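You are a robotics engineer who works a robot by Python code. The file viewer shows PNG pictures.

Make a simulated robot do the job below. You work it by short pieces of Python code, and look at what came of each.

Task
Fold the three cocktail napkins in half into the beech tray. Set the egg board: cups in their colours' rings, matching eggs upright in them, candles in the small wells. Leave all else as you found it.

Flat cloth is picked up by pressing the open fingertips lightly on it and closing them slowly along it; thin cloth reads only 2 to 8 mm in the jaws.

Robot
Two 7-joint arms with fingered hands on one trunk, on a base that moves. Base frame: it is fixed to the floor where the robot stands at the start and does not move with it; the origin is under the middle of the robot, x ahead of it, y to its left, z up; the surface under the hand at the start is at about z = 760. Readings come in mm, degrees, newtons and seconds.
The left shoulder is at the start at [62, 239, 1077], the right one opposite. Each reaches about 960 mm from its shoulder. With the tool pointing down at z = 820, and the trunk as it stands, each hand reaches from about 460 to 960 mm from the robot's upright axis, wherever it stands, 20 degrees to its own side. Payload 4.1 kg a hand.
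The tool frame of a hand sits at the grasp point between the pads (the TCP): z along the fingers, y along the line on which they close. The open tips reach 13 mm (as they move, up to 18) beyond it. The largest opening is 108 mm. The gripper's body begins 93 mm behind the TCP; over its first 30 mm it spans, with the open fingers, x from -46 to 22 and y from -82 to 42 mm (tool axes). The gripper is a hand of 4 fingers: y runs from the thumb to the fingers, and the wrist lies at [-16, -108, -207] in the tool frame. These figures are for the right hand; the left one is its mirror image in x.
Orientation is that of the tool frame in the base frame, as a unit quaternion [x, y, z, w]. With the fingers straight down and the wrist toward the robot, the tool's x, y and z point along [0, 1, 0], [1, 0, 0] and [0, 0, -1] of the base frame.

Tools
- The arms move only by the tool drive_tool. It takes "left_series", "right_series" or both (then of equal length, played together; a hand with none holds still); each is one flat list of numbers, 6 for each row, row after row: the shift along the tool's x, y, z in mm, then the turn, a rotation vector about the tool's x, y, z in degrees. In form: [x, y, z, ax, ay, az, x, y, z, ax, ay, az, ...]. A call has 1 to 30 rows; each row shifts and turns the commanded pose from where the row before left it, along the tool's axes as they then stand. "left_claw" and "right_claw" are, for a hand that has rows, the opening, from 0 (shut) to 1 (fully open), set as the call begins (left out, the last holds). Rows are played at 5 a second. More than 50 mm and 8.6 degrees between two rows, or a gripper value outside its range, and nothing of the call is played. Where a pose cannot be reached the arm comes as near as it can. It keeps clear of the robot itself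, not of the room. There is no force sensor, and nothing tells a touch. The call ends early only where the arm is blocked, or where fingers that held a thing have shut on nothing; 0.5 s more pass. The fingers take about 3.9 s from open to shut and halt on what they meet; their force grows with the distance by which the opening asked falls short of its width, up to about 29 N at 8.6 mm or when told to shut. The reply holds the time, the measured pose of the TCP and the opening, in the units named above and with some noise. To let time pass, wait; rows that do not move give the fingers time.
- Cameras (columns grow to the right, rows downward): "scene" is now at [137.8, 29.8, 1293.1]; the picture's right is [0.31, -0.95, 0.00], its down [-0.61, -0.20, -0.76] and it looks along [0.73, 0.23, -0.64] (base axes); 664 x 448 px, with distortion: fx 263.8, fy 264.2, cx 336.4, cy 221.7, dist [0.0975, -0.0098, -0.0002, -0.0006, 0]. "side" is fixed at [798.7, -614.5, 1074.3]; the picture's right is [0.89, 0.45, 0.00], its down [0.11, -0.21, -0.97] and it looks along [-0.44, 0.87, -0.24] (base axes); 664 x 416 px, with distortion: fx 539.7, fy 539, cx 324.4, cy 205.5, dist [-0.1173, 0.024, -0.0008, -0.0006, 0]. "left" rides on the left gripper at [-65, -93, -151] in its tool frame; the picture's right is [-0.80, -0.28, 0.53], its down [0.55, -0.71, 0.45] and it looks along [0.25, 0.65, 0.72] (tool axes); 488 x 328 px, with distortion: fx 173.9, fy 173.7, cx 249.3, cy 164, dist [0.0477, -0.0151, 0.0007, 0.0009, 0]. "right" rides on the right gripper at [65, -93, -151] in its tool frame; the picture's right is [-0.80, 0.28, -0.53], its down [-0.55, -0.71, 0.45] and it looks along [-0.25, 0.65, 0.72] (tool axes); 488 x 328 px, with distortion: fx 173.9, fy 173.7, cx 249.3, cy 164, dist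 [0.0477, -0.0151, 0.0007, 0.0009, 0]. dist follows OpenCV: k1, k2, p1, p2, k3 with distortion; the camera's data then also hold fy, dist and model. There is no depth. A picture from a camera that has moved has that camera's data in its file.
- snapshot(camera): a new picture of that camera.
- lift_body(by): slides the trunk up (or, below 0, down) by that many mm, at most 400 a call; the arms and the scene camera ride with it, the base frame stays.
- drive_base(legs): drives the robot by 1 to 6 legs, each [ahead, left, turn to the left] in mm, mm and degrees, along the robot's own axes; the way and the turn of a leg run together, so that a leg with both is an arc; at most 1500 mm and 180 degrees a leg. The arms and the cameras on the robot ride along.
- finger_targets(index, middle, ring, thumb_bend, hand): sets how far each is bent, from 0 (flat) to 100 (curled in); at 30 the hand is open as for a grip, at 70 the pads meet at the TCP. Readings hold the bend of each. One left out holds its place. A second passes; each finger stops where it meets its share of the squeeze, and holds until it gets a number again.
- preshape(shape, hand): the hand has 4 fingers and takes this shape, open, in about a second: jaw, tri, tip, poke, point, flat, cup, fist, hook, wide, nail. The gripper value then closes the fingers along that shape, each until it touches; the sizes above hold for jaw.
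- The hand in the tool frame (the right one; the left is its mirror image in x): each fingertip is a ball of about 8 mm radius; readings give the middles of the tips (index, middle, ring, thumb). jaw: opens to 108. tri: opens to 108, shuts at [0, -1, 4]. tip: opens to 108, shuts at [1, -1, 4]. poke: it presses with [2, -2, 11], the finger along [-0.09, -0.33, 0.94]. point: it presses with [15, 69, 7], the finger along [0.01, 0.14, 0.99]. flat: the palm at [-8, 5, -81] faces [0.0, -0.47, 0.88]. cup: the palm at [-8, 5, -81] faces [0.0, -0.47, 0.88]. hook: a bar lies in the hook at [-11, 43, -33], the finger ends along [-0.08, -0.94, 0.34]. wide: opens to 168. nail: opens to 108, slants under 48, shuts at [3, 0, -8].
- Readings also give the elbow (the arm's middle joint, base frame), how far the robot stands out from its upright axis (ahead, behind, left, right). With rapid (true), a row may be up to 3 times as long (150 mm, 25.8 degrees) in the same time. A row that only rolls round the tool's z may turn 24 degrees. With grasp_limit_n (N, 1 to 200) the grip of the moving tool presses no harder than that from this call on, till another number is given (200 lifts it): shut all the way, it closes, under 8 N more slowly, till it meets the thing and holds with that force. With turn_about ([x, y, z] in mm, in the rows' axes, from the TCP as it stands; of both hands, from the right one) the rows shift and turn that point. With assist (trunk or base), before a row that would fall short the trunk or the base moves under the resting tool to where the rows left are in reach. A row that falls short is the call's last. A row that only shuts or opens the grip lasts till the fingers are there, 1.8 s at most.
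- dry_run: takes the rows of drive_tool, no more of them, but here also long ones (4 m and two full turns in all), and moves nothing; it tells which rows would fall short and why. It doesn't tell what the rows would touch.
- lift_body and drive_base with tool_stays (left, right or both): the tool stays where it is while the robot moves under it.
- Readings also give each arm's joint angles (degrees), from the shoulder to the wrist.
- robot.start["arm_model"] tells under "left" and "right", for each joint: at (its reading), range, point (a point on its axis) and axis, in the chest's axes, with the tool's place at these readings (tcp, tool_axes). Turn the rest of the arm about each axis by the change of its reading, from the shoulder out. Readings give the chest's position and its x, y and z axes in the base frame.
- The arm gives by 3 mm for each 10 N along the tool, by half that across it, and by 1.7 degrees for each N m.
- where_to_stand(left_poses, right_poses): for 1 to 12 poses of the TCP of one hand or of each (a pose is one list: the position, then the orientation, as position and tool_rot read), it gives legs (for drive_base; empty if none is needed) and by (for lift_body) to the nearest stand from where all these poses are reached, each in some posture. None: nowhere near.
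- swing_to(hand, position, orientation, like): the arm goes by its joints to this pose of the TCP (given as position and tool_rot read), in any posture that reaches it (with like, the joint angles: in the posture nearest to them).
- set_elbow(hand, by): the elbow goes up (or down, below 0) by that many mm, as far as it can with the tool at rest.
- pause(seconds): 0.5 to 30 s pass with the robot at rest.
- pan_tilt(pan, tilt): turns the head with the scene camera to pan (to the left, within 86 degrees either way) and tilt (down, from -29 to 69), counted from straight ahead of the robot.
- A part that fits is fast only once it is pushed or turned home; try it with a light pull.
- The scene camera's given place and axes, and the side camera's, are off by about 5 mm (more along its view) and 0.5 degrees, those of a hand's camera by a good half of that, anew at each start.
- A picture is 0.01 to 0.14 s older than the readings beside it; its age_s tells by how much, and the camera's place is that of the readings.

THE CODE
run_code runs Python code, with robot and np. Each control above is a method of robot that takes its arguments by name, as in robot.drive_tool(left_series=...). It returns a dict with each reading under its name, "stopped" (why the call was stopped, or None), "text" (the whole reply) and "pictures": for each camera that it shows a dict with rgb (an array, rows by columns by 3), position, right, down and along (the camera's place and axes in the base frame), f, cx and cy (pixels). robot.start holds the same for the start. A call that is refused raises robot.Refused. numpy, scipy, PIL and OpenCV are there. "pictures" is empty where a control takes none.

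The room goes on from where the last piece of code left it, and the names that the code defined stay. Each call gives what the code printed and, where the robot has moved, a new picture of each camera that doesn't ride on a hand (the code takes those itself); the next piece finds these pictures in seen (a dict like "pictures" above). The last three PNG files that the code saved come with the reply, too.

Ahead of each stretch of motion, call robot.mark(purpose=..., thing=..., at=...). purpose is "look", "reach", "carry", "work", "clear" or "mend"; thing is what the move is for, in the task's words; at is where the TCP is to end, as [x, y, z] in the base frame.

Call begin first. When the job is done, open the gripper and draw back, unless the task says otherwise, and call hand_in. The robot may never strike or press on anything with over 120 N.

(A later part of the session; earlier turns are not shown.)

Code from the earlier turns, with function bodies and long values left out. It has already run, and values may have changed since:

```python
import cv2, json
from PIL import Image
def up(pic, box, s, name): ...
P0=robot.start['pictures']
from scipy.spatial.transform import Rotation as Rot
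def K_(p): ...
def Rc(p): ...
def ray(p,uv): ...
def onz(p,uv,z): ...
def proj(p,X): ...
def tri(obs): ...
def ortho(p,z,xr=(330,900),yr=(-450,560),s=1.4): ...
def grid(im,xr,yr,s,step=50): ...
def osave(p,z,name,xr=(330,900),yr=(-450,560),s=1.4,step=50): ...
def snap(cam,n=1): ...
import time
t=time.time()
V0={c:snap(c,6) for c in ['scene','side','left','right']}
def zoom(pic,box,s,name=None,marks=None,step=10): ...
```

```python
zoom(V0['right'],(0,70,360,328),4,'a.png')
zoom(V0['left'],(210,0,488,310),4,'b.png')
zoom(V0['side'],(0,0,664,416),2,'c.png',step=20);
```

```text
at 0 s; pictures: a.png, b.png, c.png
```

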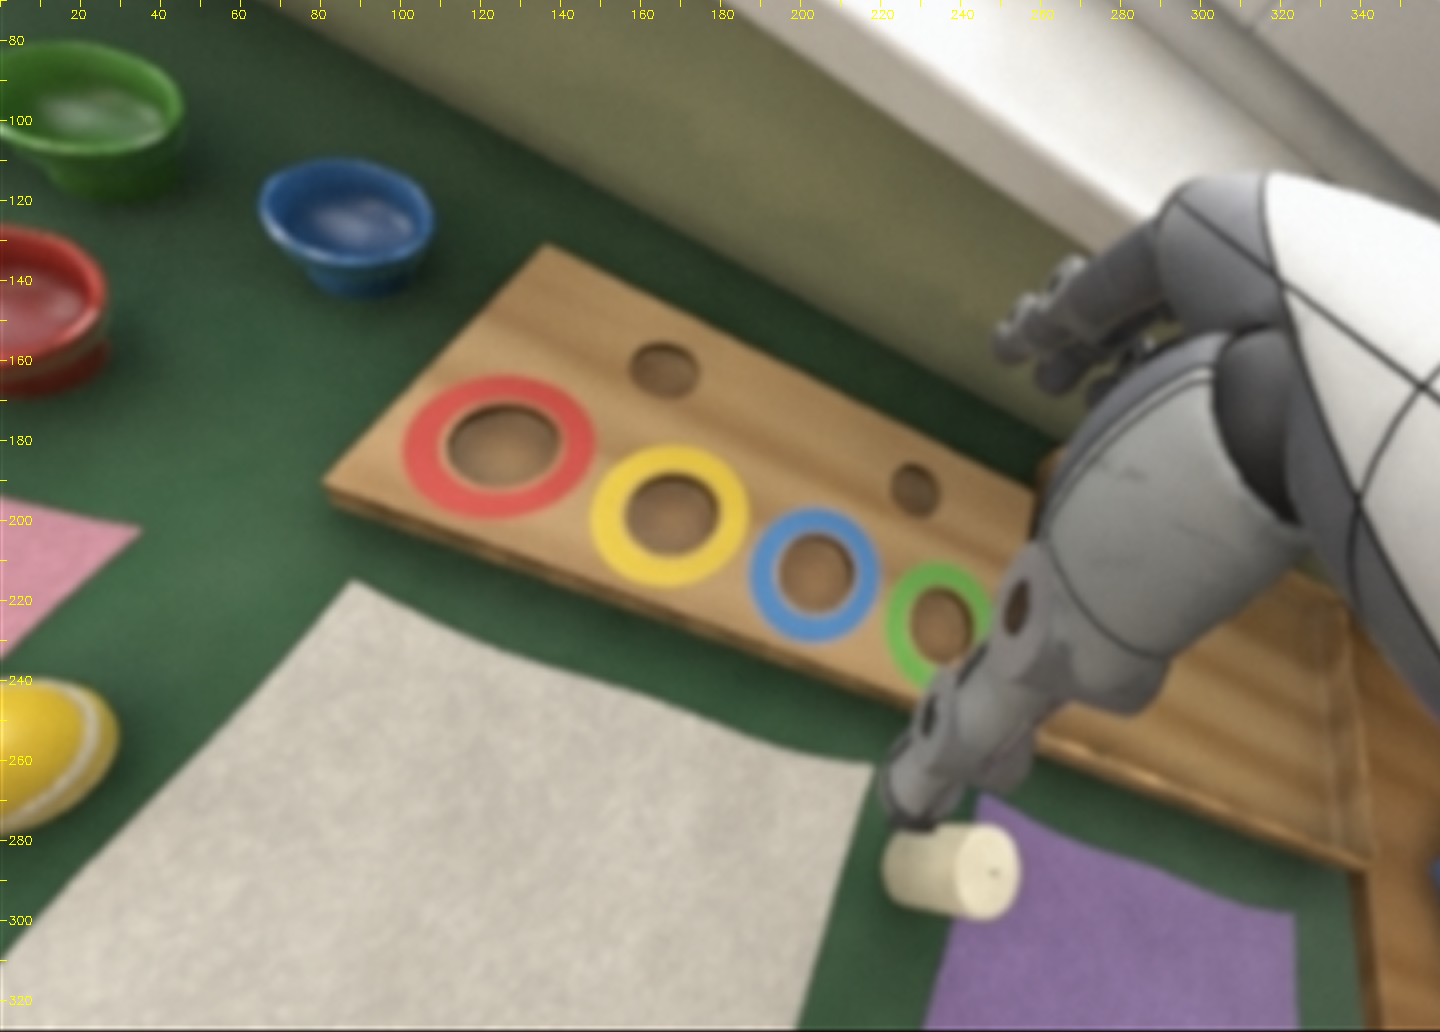

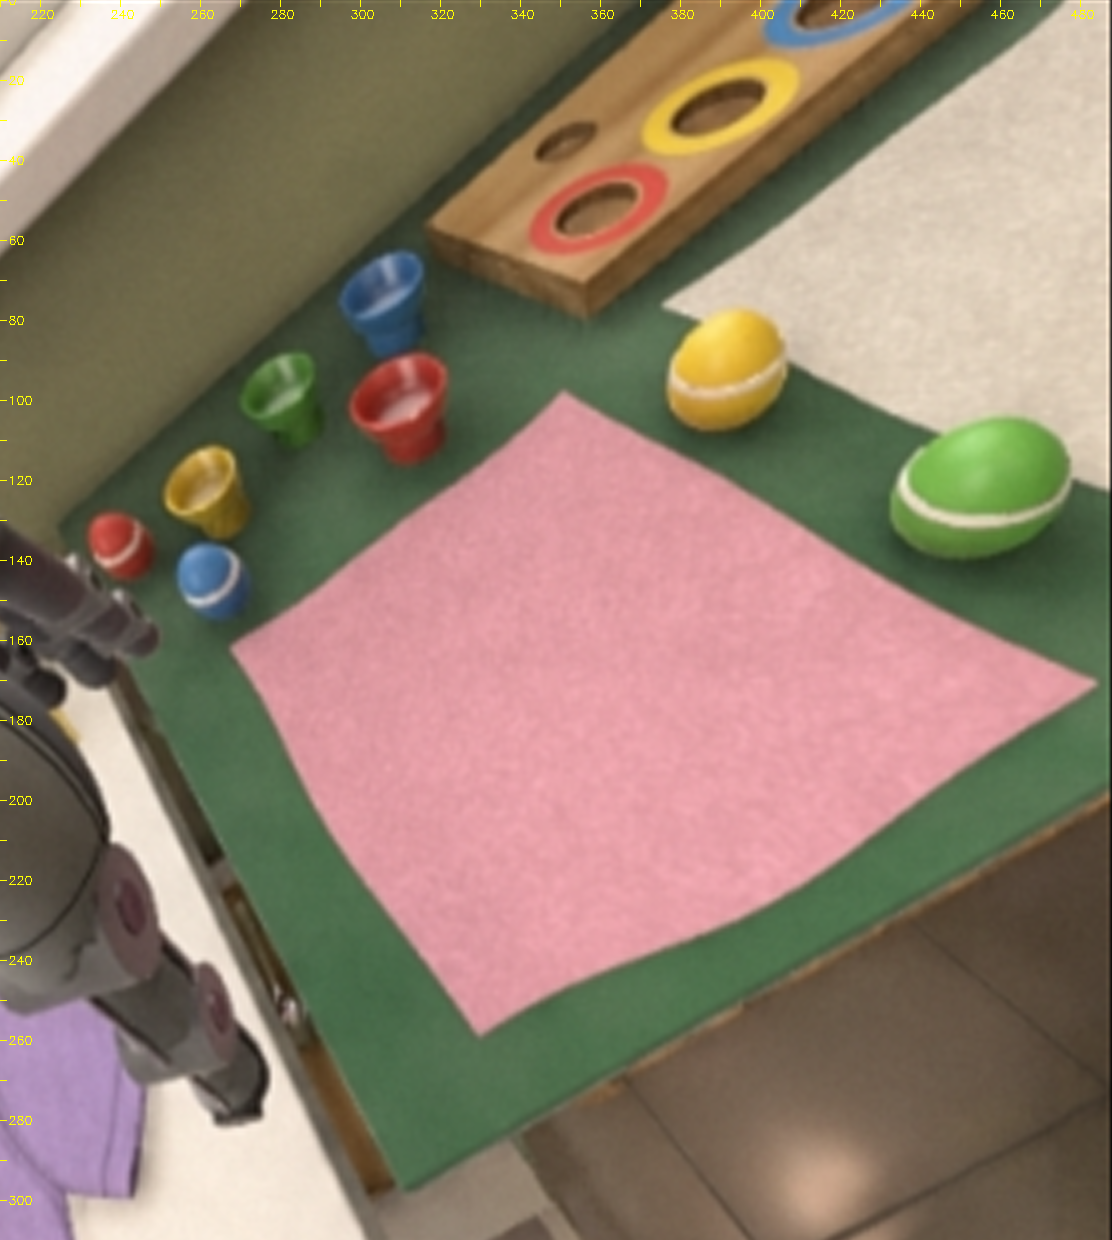

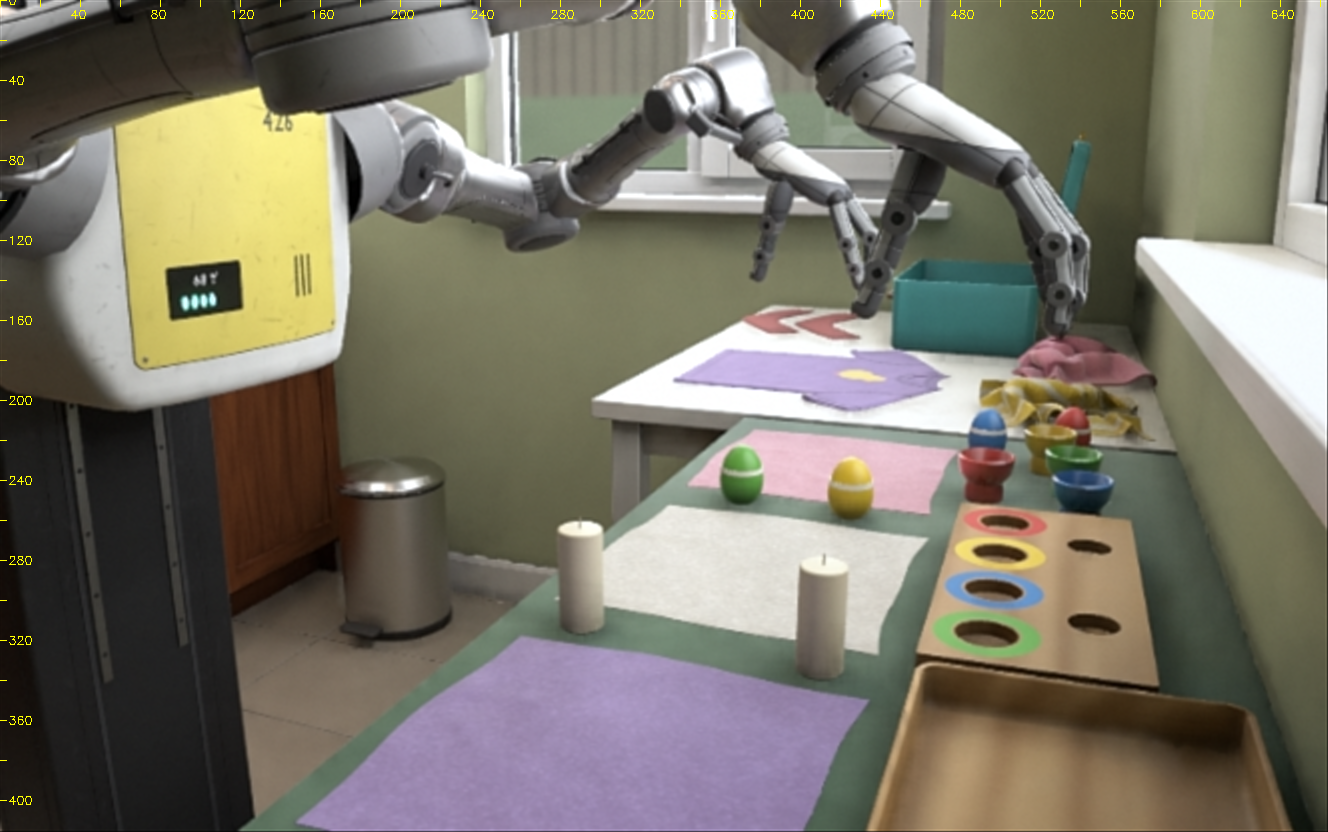

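```python
from scipy.optimize import least_squares
def Z(o,s): return lambda u,v:(o[0]+u/s,o[1]+v/s)
a=Z((150,170),5);b=Z((380,180),5);sd=Z((260,180),4);rr=Z((0,70),4);ll=Z((210,0),4)
O0={'scene':dict(pFL=a(373,284),pFR=a(738,344),pNR=a(556,708),pNL=a(84,612),wFL=a(847,354),wFR=a(1257,423),wNR=a(1232,843),wNL=a(695,720),
 uFL=b(229,385),uFR=b(732,472),uNR=b(948,997),uNL=b(242,816),bFL=a(873,149),bNL=a(817,287),bFR=b(199,157),hr=a(898,255),hy=a(1020,271),hb=a(1145,288),hg=a(1275,305),hL=a(978,196),hR=a(1214,227),cF=a(1347,380),cN=a(1341,678)),
'side':dict(pNL=sd(466,139),pFR=sd(819,307),pNR=sd(333,250),wNL=sd(296,290),wFL=sd(818,355),wFR=sd(717,589),uFL=sd(699,680),uNL=(260.5,318),uNR=(148,411.5),bNL=sd(882,284),bFL=sd(1222,320),bFR=sd(1278,652),bNR=sd(792,583),hr=sd(969,324),hy=sd(959,386),hb=sd(947,459),hg=sd(933,547),hL=sd(1138,373),hR=sd(1148,528),cF=sd(608,398),cN=sd(120,326)),
'right':dict(bFL=rr(547,242),bNL=rr(321,483),hr=rr(503,445),hy=rr(672,515),hb=rr(816,574),hg=rr(941,626),hL=rr(664,370),hR=rr(915,490),wFL=rr(353,578),wFR=rr(875,764),pFR=rr(143,529),uFL=rr(980,790),uFR=rr(1295,912),cF=rr(994,873)),
'left':dict(bFL=ll(427,226),bNL=ll(585,284),hr=ll(596,209),hy=ll(719,107),hL=ll(566,141),wFL=ll(660,304),pFR=ll(564,390),pFL=ll(230,649),pNL=ll(480,1037),pNR=ll(1100,683))}
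def corr(p,c):
    q=dict(p);M=Rc(p); q['position']=np.array(p['position'])+c[:3]@M
    M2=Rot.from_rotvec(np.radians(c[3:6])).as_matrix()@M
    q['right'],q['down'],q['along']=M2; return q
names=sorted({k for o in O0.values() for k in o})
cams=list(O0)
X0={}
for n in names:
    obs=[(V0[c],O0[c][n]) for c in cams if n in O0[c]]
    X0[n]=tri(obs)[0] if len(obs)>1 else onz(obs[0][0],obs[0][1],761 if n[0] in'pwu' else 783)
sig={'scene':[3,3,5,.35,.35,.35],'side':[3,3,5,.35,.35,.35],'left':[1.8,1.8,3,.2,.2,.2],'right':[1.8,1.8,3,.2,.2,.2]}
def unpack(x):
    C={c:x[6*i:6*i+6] for i,c in enumerate(cams)}; zt,zb=x[24:26]; X={n:x[26+3*i:29+3*i] for i,n in enumerate(names)}; return C,zt,zb,X
def res(x):
    C,zt,zb,X=unpack(x);r=[]
    for c in cams:
        q=corr(V0[c],C[c]); ns=list(O0[c]); r+=list(((proj(q,[X[n] for n in ns])-np.array([O0[c][n] for n in ns]))/0.3).ravel()); r+=list(C[c]/sig[c])
    for n in names:
        if n[0] in 'pwu': r.append((X[n][2]-zt)/.3)
        if n[0] in 'bh': r.append((X[n][2]-zb)/.1)
    return np.array(r)
x0=np.r_[np.zeros(24),761,783,np.concatenate([X0[n] for n in names])]
s=least_squares(res,x0,loss='soft_l1');C0,zt,zb,X=unpack(s.x)
np.set_printoptions(precision=2,suppress=True,linewidth=160)
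cov=np.linalg.inv(s.jac.T@s.jac)
print(zt,zb,np.sqrt(np.diag(cov))[24:29],s.cost,len(s.fun))
for c in cams: print(c,C0[c])
for n in names: print(n,X[n],X0[n],[ (c,np.round(proj(corr(V0[c],C0[c]),X[n])-O0[c][n],1).tolist()) for c in cams if n in O0[c]])
W0={c:corr(V0[c],C0[c]) for c in cams}
```

```text
760.8823530337559 787.3539442429336 [2.31 2.24 2.46 1.73 2.24] 24.018082787882093 182
scene [ 0.95  3.47  0.02  0.41  0.21 -0.01]
side [ 0.21  1.53  2.63 -0.01 -0.02  0.07]
right [ 0.15 -0.09 -0.11  0.05  0.19 -0.08]
left [-1.06 -0.53 -1.33 -0.11  0.18 -0.05]
bFL [785.97 280.31 787.35] [786.9  279.27 789.2 ] [('scene', [0.0, 0.1]), ('side', [0.1, -0.0]), ('right', [-0.1, 0.5]), ('left', [-0.8, -0.5])]
bFR [815.95 -15.07 787.38] [818.85 -17.73 793.61] [('scene', [-0.4, 0.4]), ('side', [0.0, 0.2])]
bNL [650.3  266.01 787.35] [651.48 265.05 789.45] [('scene', [-0.3, -0.0]), ('side', [-0.3, 0.1]), ('right', [0.0, -0.1]), ('left', [-0.1, -0.4])]
bNR [681.09 -27.91 787.35] [679.02 -17.45 783.  ] [('side', [-0.0, 0.0])]
cF [620.42 -22.42 833.41] [622.03 -22.45 837.18] [('scene', [0.2, -0.2]), ('side', [-0.1, 0.0]), ('right', [-0.2, -0.1])]
cN [456.66 -31.9  833.4 ] [459.8  -33.07 837.09] [('scene', [0.0, 0.1]), ('side', [0.0, -0.0])]
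hL [759.51 201.53 787.36] [760.57 200.8  789.78] [('scene', [0.0, 0.1]), ('side', [-0.0, -0.0]), ('right', [0.1, -0.1]), ('left', [0.0, 0.2])]
hR [774.73  57.9  787.34] [776.24  57.21 791.32] [('scene', [0.2, -0.1]), ('side', [-0.0, -0.2]), ('right', [0.0, -0.0])]
hb [706.96  86.88 787.35] [708.37  85.95 791.9 ] [('scene', [0.0, 0.1]), ('side', [-0.1, 0.0]), ('right', [0.1, -0.3])]
hg [714.72  15.13 787.35] [716.27  14.58 791.68] [('scene', [0.1, 0.2]), ('side', [-0.1, -0.1]), ('right', [0.1, -0.3])]
hr [691.96 230.57 787.36] [692.99 229.78 789.74] [('scene', [0.0, -0.1]), ('side', [-0.1, 0.0]), ('right', [0.1, -0.1]), ('left', [0.0, 0.3])]
hy [699.4  158.67 787.35] [700.43 157.98 789.63] [('scene', [-0.1, 0.0]), ('side', [-0.2, 0.0]), ('right', [0.1, -0.3]), ('left', [0.0, -0.0])]
pFL [599.09 529.14 760.85] [599.66 527.23 765.63] [('scene', [-0.2, 0.1]), ('left', [-0.0, -0.2])]
pFR [618.68 301.79 761.01] [619.45 300.96 763.84] [('scene', [0.3, -0.1]), ('side', [0.4, 0.3]), ('right', [-0.1, 0.1]), ('left', [0.1, 0.1])]
pNL [369.27 510.94 760.88] [371.02 508.8  765.19] [('scene', [0.1, 0.1]), ('side', [0.1, -0.1]), ('left', [-0.0, 0.0])]
pNR [388.84 283.96 760.82] [390.21 283.9  763.3 ] [('scene', [0.0, -0.8]), ('side', [-0.2, -0.0]), ('left', [0.0, 0.0])]
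uFL [660.37 -48.19 760.77] [662.41 -48.73 764.54] [('scene', [-0.3, -0.0]), ('side', [0.1, -0.1]), ('right', [0.4, 0.3])]
uFR [ 679.78 -276.48  760.91] [ 680.26 -273.2   769.47] [('scene', [0.2, -0.1]), ('right', [-0.5, 0.0])]
uNL [430.23 -66.19 760.82] [433.75 -67.54 764.42] [('scene', [0.1, 0.0]), ('side', [0.1, -0.1])]
uNR [ 449.14 -293.37  761.1 ] [ 453.31 -295.56  765.16] [('scene', [-0.2, 0.1]), ('side', [-0.0, 0.1])]
wFL [631.02 241.36 760.91] [632.09 240.41 763.14] [('scene', [-0.2, -0.4]), ('side', [0.1, 0.1]), ('right', [0.0, 0.2]), ('left', [0.0, 0.0])]
wFR [649.47  12.45 760.78] [651.43  11.95 764.75] [('scene', [0.1, -0.1]), ('side', [0.2, -0.1]), ('right', [-0.0, 0.3])]
wNL [399.46 222.55 760.89] [402.8  221.02 765.17] [('scene', [0.0, 0.2]), ('side', [0.1, -0.1])]
wNR [418.71  -5.71 760.88] [427.05  -5.29 761.  ] [('scene', [-0.0, 0.0])]
at 0 s; pictures: none, as the robot has not moved
```

```python
S,D,RR,LL=W0['scene'],W0['side'],W0['right'],W0['left']
print('sill end',tri([(S,(166,124)),(D,(568.5,120.5)),(LL,(127.5,120))]))
print('sill end low',tri([(S,(167,131)),(D,(568.5,127.5)),(LL,(125,131))]))
print('table corners', onz(S,b(1218,1137),760), onz(LL,ll(403,1192),760), onz(D,sd(447,116),760), onz(D,sd(1313,184),760),onz(D,sd(1598,940),760))
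for z in (780,785,790,795):
    print(z,'trayNL',onz(S,b(232,308),z),onz(D,sd(800,610),z),'FL',onz(S,b(222,121),z),onz(D,sd(1460,700),z),'NR',onz(S,b(841,394),z),onz(RR,rr(1368,868),z))
osave(S,790,'a.png',(640,920),(-380,320),2,20)
osave(D,790,'b.png',(640,920),(-380,320),2,20)
osave(RR,790,'c.png',(640,920),(-380,320),2,20)
```

```text
sill end (array([750.47, 742.63, 983.2 ]), [array([ 4.1, -1. ]), array([-1. , -2.5]), array([0.8, 4.7])])
sill end low (array([752.93, 766.28, 964.45]), [array([-0.3, -3.1]), array([-0.2, -2.1]), array([5.4, 3.5])])
table corners [ 433.   -357.01  760.  ] [336.32 564.46 760.  ] [338.07 559.08 760.  ] [819.92 629.3  760.  ] [896.99 -85.15 760.  ]
780 trayNL [698.96 -44.12 780.  ] [684.39 -29.5  780.  ] FL [870.28 -27.21 780.  ] [864.75  -8.93 780.  ] NR [ 729.42 -321.62  780.  ] [ 718.73 -321.57  780.  ]
785 trayNL [693.45 -43.42 785.  ] [686.33 -39.47 785.  ] FL [863.08 -26.67 785.  ] [863.61 -19.26 785.  ] NR [ 723.61 -318.19  785.  ] [ 716.7  -314.69  785.  ]
790 trayNL [687.93 -42.71 790.  ] [688.28 -49.45 790.  ] FL [855.89 -26.13 790.  ] [862.46 -29.59 790.  ] NR [ 717.8  -314.77  790.  ] [ 714.67 -307.81  790.  ]
795 trayNL [682.42 -42.   795.  ] [690.22 -59.42 795.  ] FL [848.7  -25.58 795.  ] [861.32 -39.92 795.  ] NR [ 711.98 -311.34  795.  ] [ 712.64 -300.92  795.  ]
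at 0 s; pictures: a.png, b.png, c.png
```

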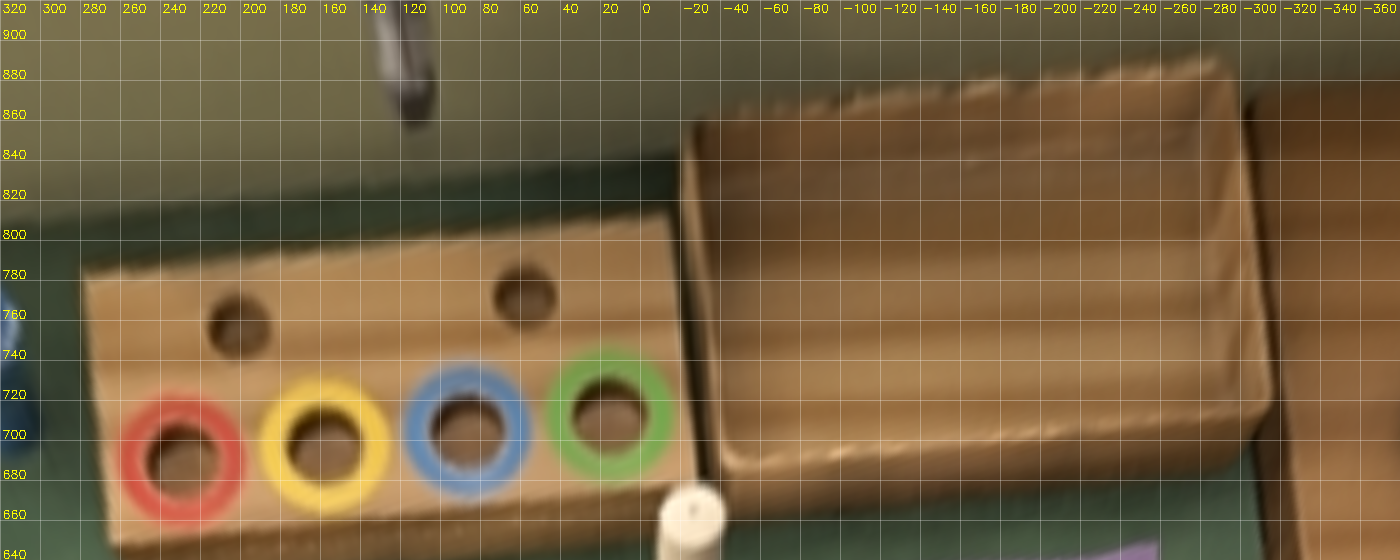

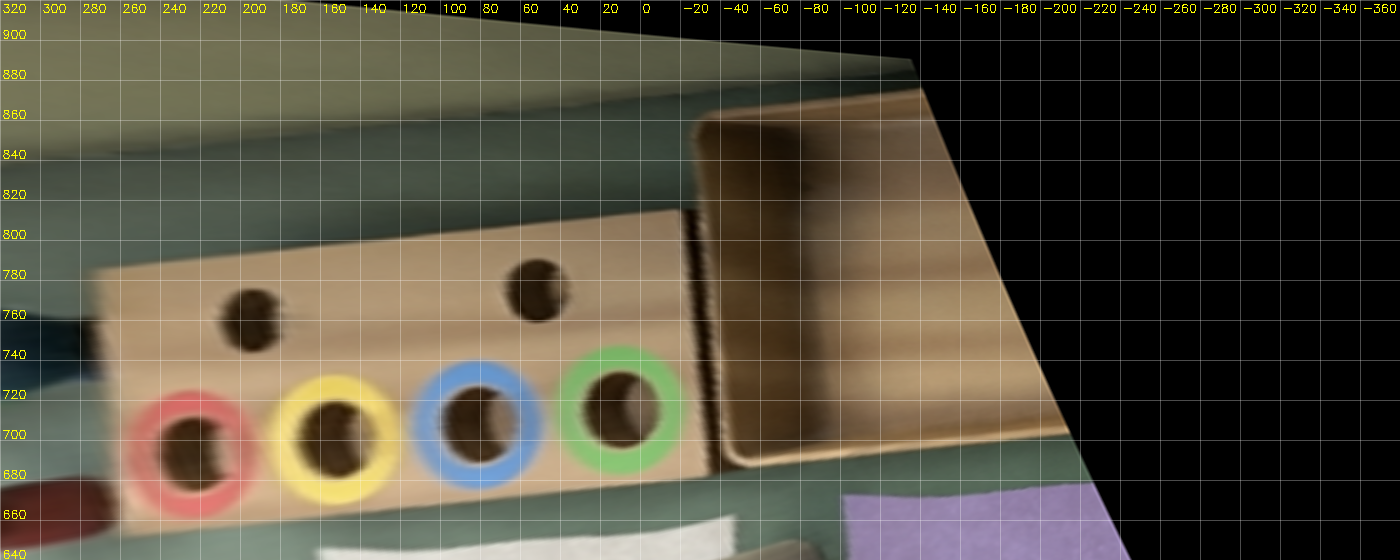

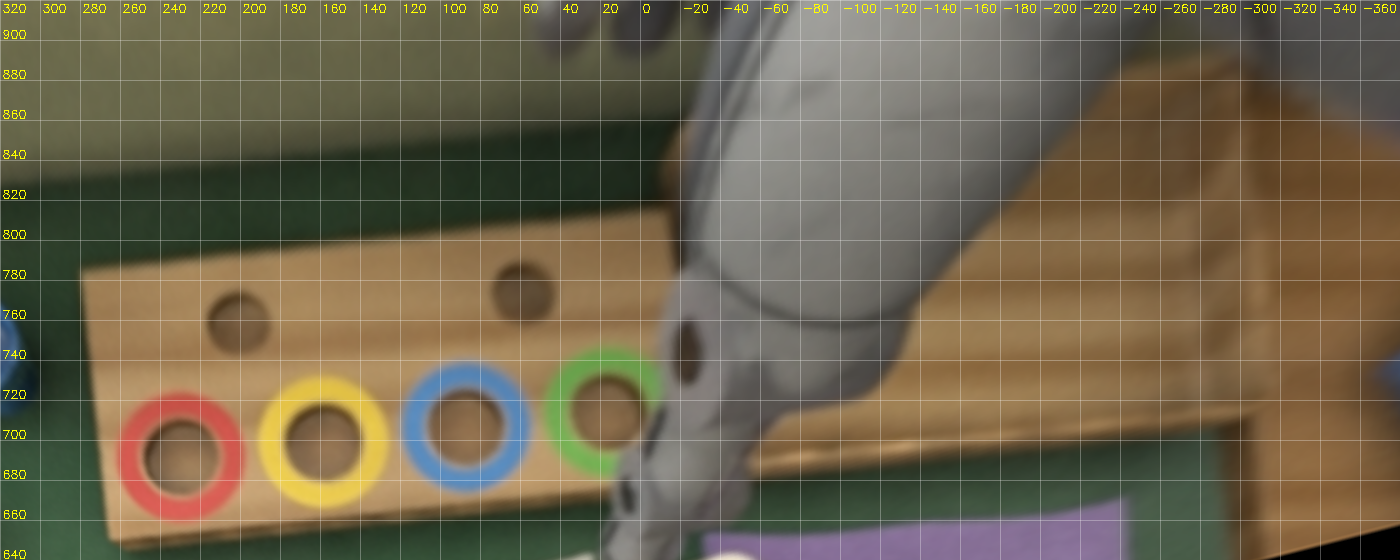

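```python
TH=np.radians(6.0); U=np.array([np.cos(TH),np.sin(TH),0]); Vv=np.array([-np.sin(TH),np.cos(TH),0]); Zz=np.array([0,0,1.])
def T(u,v,z): return u*U+v*Vv+z*Zz
def uvz(X): X=np.array(X,float); return np.array([X@U,X@Vv,X[...,2]]).T
def overlay(pic,box,s,curves,name=None,col=(0,255,255)):
    im=zoom(pic,box,s)
    for c in curves:
        c=np.atleast_2d(c); cc=(c-np.array(pic['position']))@Rc(pic).T
        ok=(cc[:,2]>1)&(np.hypot(cc[:,0],cc[:,1])<1.9*cc[:,2])
        if ok.sum()<1: continue
        uv=np.atleast_2d(proj(pic,c[ok])); pts=np.round((uv-np.array(box[:2]))*s*16).astype(np.int32)
        if len(pts)==1: cv2.circle(im,tuple(int(t) for t in pts[0]),32,col,-1,cv2.LINE_AA,4)
        else: cv2.polylines(im,[pts],False,col,1,cv2.LINE_AA,4)
    if name: Image.fromarray(im).save(name)
    return im
def prof(pic,u0,v0,u1,v1,n=40):
    return [(int(u),int(v),pic['rgb'][int(v),int(u)].tolist()) for u,v in zip(np.linspace(u0,u1,n),np.linspace(v0,v1,n))]
# sill edges: each camera gives a line in the (u,z) plane
def uzline(pic,uv):
    d=ray(pic,uv);o=uvz(pic['position']);d=uvz(d); return o[[0,2]],d[[0,2]]
def uzint(L):
    A=np.zeros((2,2));b_=np.zeros(2)
    for o,d in L:
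        d=d/np.linalg.norm(d);M=np.eye(2)-np.outer(d,d);A+=M;b_+=M@o
    x=np.linalg.solve(A,b_); return x,[float(np.cross(np.r_[d/np.linalg.norm(d),0],np.r_[x-o,0])[2].round(1)) for o,d in L]
print('top',uzint([uzline(D,(663,227)),uzline(RR,(200,70.5)),uzline(LL,(210,54))]))
print('bot',uzint([uzline(D,(663,264.5)),uzline(RR,(184,70.5)),uzline(LL,(210,63.5))]))
ln=lambda u,z:[T(u,v,z) for v in np.linspace(-450,700,40)]
for nm,p in (('a',S),('b',D),('c',RR)):
    overlay(p,(0,0,p['rgb'].shape[1],p['rgb'].shape[0]),2,[ln(822,985),ln(822,955),ln(882,760),ln(882,955)],nm+'.png')
```

```text
top (array([842.48, 960.65]), [0.3, -0.5, 0.2])
bot (array([830.15, 951.63]), [1.1, -2.0, 0.9])
at 0 s; pictures: a.png, b.png, c.png
```

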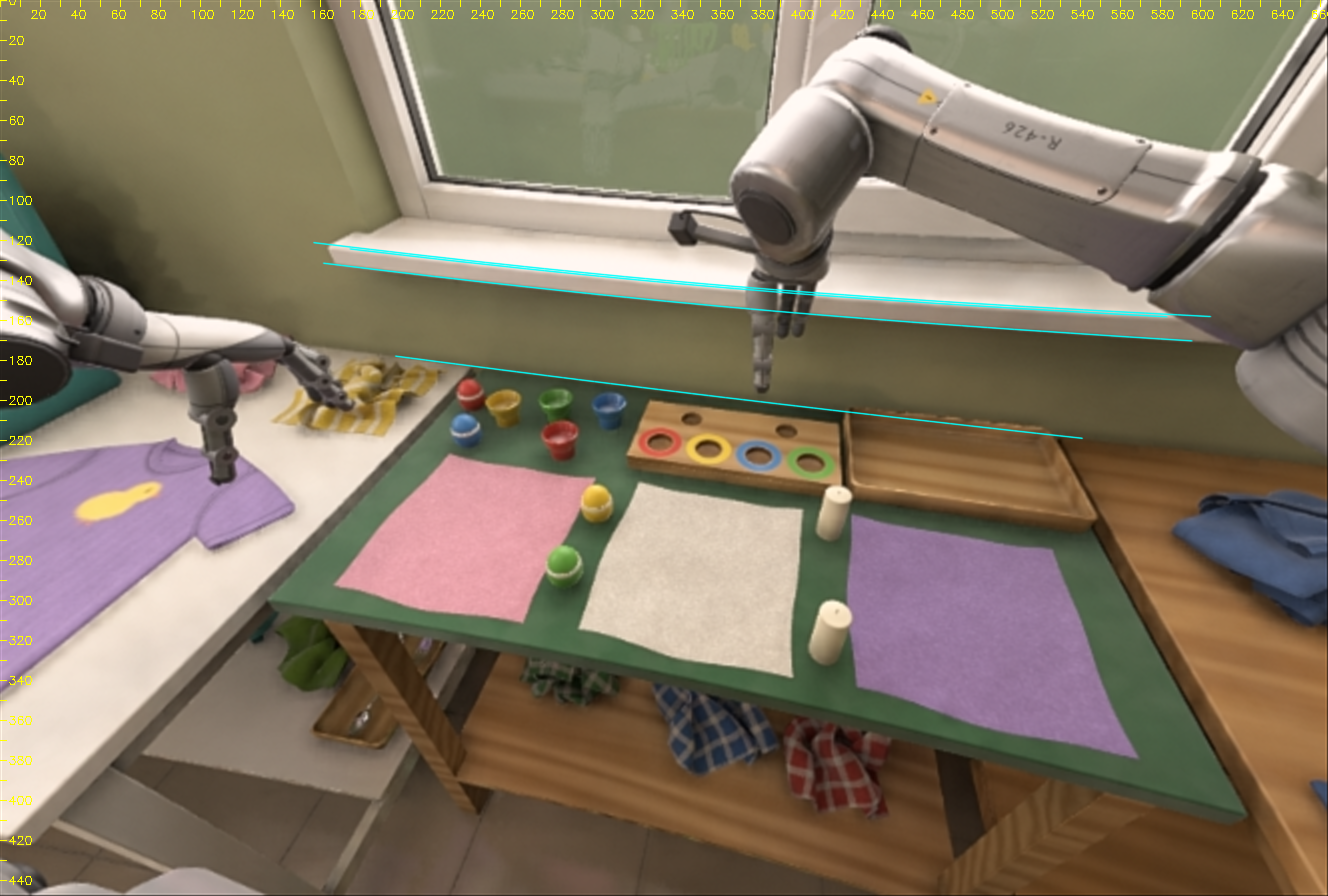

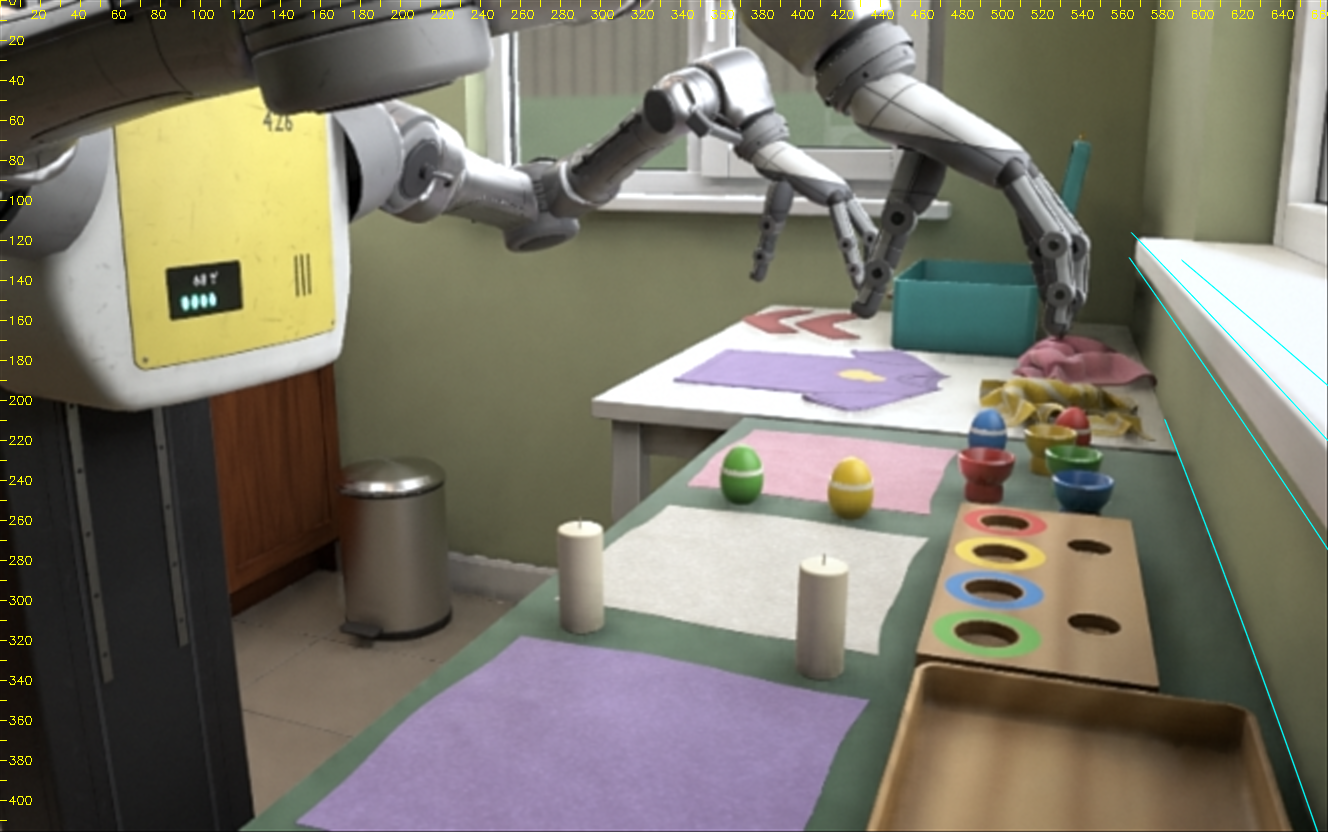

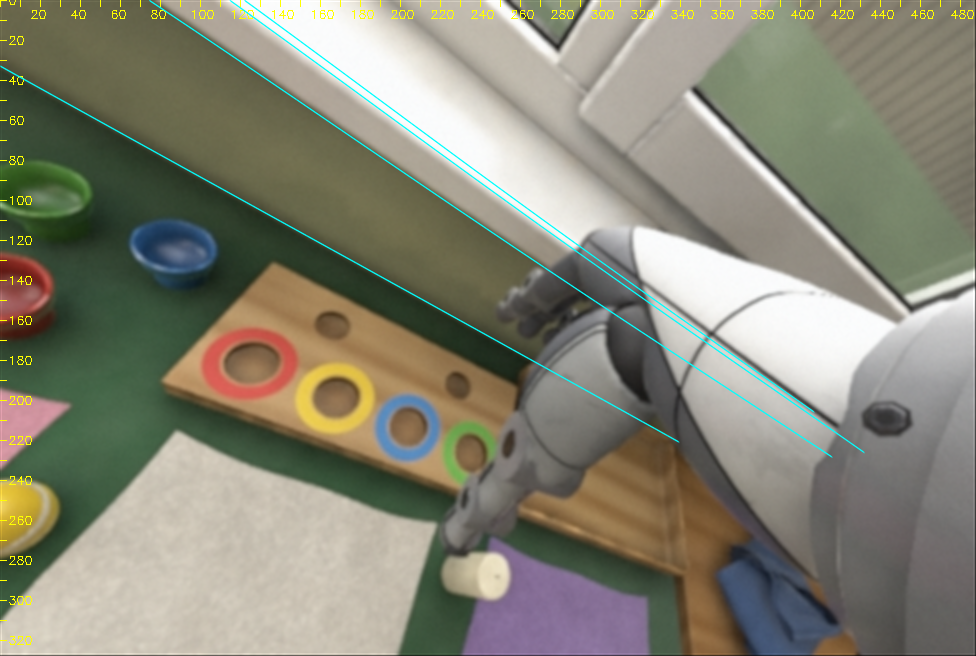

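```python
ob={'eg':[(S,a(660,566)),(D,sd(443,230)),(LL,ll(980,488))],'ey':[(S,a(742,409)),(D,sd(661,256)),(LL,ll(727,370))],
'eb':[(S,a(414,225)),(D,sd(934,149)),(LL,ll(214,581))],'er':[(S,a(426,136)),(D,sd(1106,144)),(LL,ll(121,546))],
'cr':[(S,a(649,229)),(D,sd(932,190)),(LL,ll(399,392))],'cb':[(S,a(772,155)),(D,sd(1125,238)),(LL,ll(382,289)),(RR,rr(346,213))],
'cg':[(S,a(638,145)),(D,sd(1108,185)),(LL,ll(278,387))],'cy':[(S,a(508,149)),(D,sd(1061,144)),(LL,ll(202,480))],
'kF':[(S,a(1344,386)),(D,sd(607,411)),(RR,rr(988,872))],'kN':[(S,a(1338,685)),(D,sd(120,337))]}
OB={}
for k,o in ob.items():
    x,e=tri(o);OB[k]=x;print(k,x,uvz(x),[t.tolist() for t in e])
for k in X: print(k,uvz(X[k]))
def circ(c,r,z,n=48):
    t=np.linspace(0,2*np.pi,n+1); return np.c_[c[0]+r*np.cos(t),c[1]+r*np.sin(t),np.full(n+1,z)]
cur=[]
for k,x in OB.items():
    if k[0]=='c': cur+=[circ(x,25,x[2]),circ(x,17,760)]
    if k[0]=='k': cur+=[circ(x,14.5,x[2]),circ(x,14.5,760)]
    if k[0]=='e': cur+=[circ(x,20,786),[[x[0],x[1],815]],[[x[0],x[1],760]]]
for k in ['hr','hy','hb','hg']: cur+=[circ(X[k],19,zb)]
for k in ['hL','hR']: cur+=[circ(X[k],16,zb)]
overlay(D,(400,195,580,345),8,cur,'a.png');overlay(LL,(220,10,488,150),5.5,cur,'b.png');overlay(RR,(0,70,270,310),5,cur,'c.png');
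```

```text
eg [453.   264.02 784.57] [478.11 215.23 784.57] [[-0.1, -0.3], [-0.1, 0.3], [0.3, -0.0]]
ey [553.75 268.95 784.85] [578.83 209.59 784.85] [[-0.2, -0.3], [-0.1, 0.4], [0.3, -0.1]]
eb [630.6  514.67 785.11] [680.94 445.94 785.11] [[0.2, 0.1], [-0.1, -0.1], [-0.2, 0.1]]
er [712.77 561.78 785.25] [767.59 484.2  785.25] [[0.2, -0.1], [-0.5, 0.4], [-0.3, -0.0]]
cr [652.38 369.96 801.84] [687.48 299.74 801.84] [[-0.0, 0.1], [-0.2, 0.2], [-0.3, -0.3]]
cb [741.31 332.05 800.97] [771.96 252.74 800.97] [[-0.3, 0.3], [-0.4, 0.3], [-0.3, -0.6], [0.7, -0.1]]
cg [726.31 415.77 801.28] [765.79 337.58 801.28] [[-0.1, 0.0], [-0.3, 0.4], [-0.3, -0.3]]
cy [696.71 488.3  801.42] [743.93 412.8  801.42] [[0.3, 0.2], [-0.3, 0.0], [-0.4, -0.1]]
kF [620.26 -21.91 829.05] [614.57 -86.63 829.05] [[0.2, -0.1], [0.0, -0.0], [-0.4, 0.0]]
kN [456.25 -31.51 829.31] [450.46 -79.02 829.31] [[-0.0, -0.0], [-0.0, 0.0]]
bFL [810.97 196.62 787.35]
bFR [ 809.9  -100.27  787.38]
bNL [674.54 196.58 787.35]
bNR [674.44 -98.95 787.35]
cF [614.68 -87.15 833.41]
cN [450.83 -79.46 833.4 ]
hL [776.41 121.04 787.36]
hR [776.54 -23.4  787.34]
hb [712.17  12.5  787.35]
hg [712.39 -59.66 787.35]
hr [712.27 156.98 787.36]
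hy [712.15  84.69 787.35]
pFL [651.12 463.62 760.85]
pFR [646.84 235.47 761.01]
pNL [420.65 469.54 760.88]
pNR [416.39 241.76 760.82]
uFL [ 651.72 -116.96  760.77]
uFR [ 647.16 -346.03  760.91]
uNL [ 420.96 -110.8   760.82]
uNR [ 416.01 -338.71  761.1 ]
wFL [652.8  174.08 760.91]
wFR [647.22 -55.5  760.78]
wNL [420.53 179.57 760.89]
wNR [415.82 -49.45 760.88]
at 0 s; pictures: a.png, b.png, c.png
```

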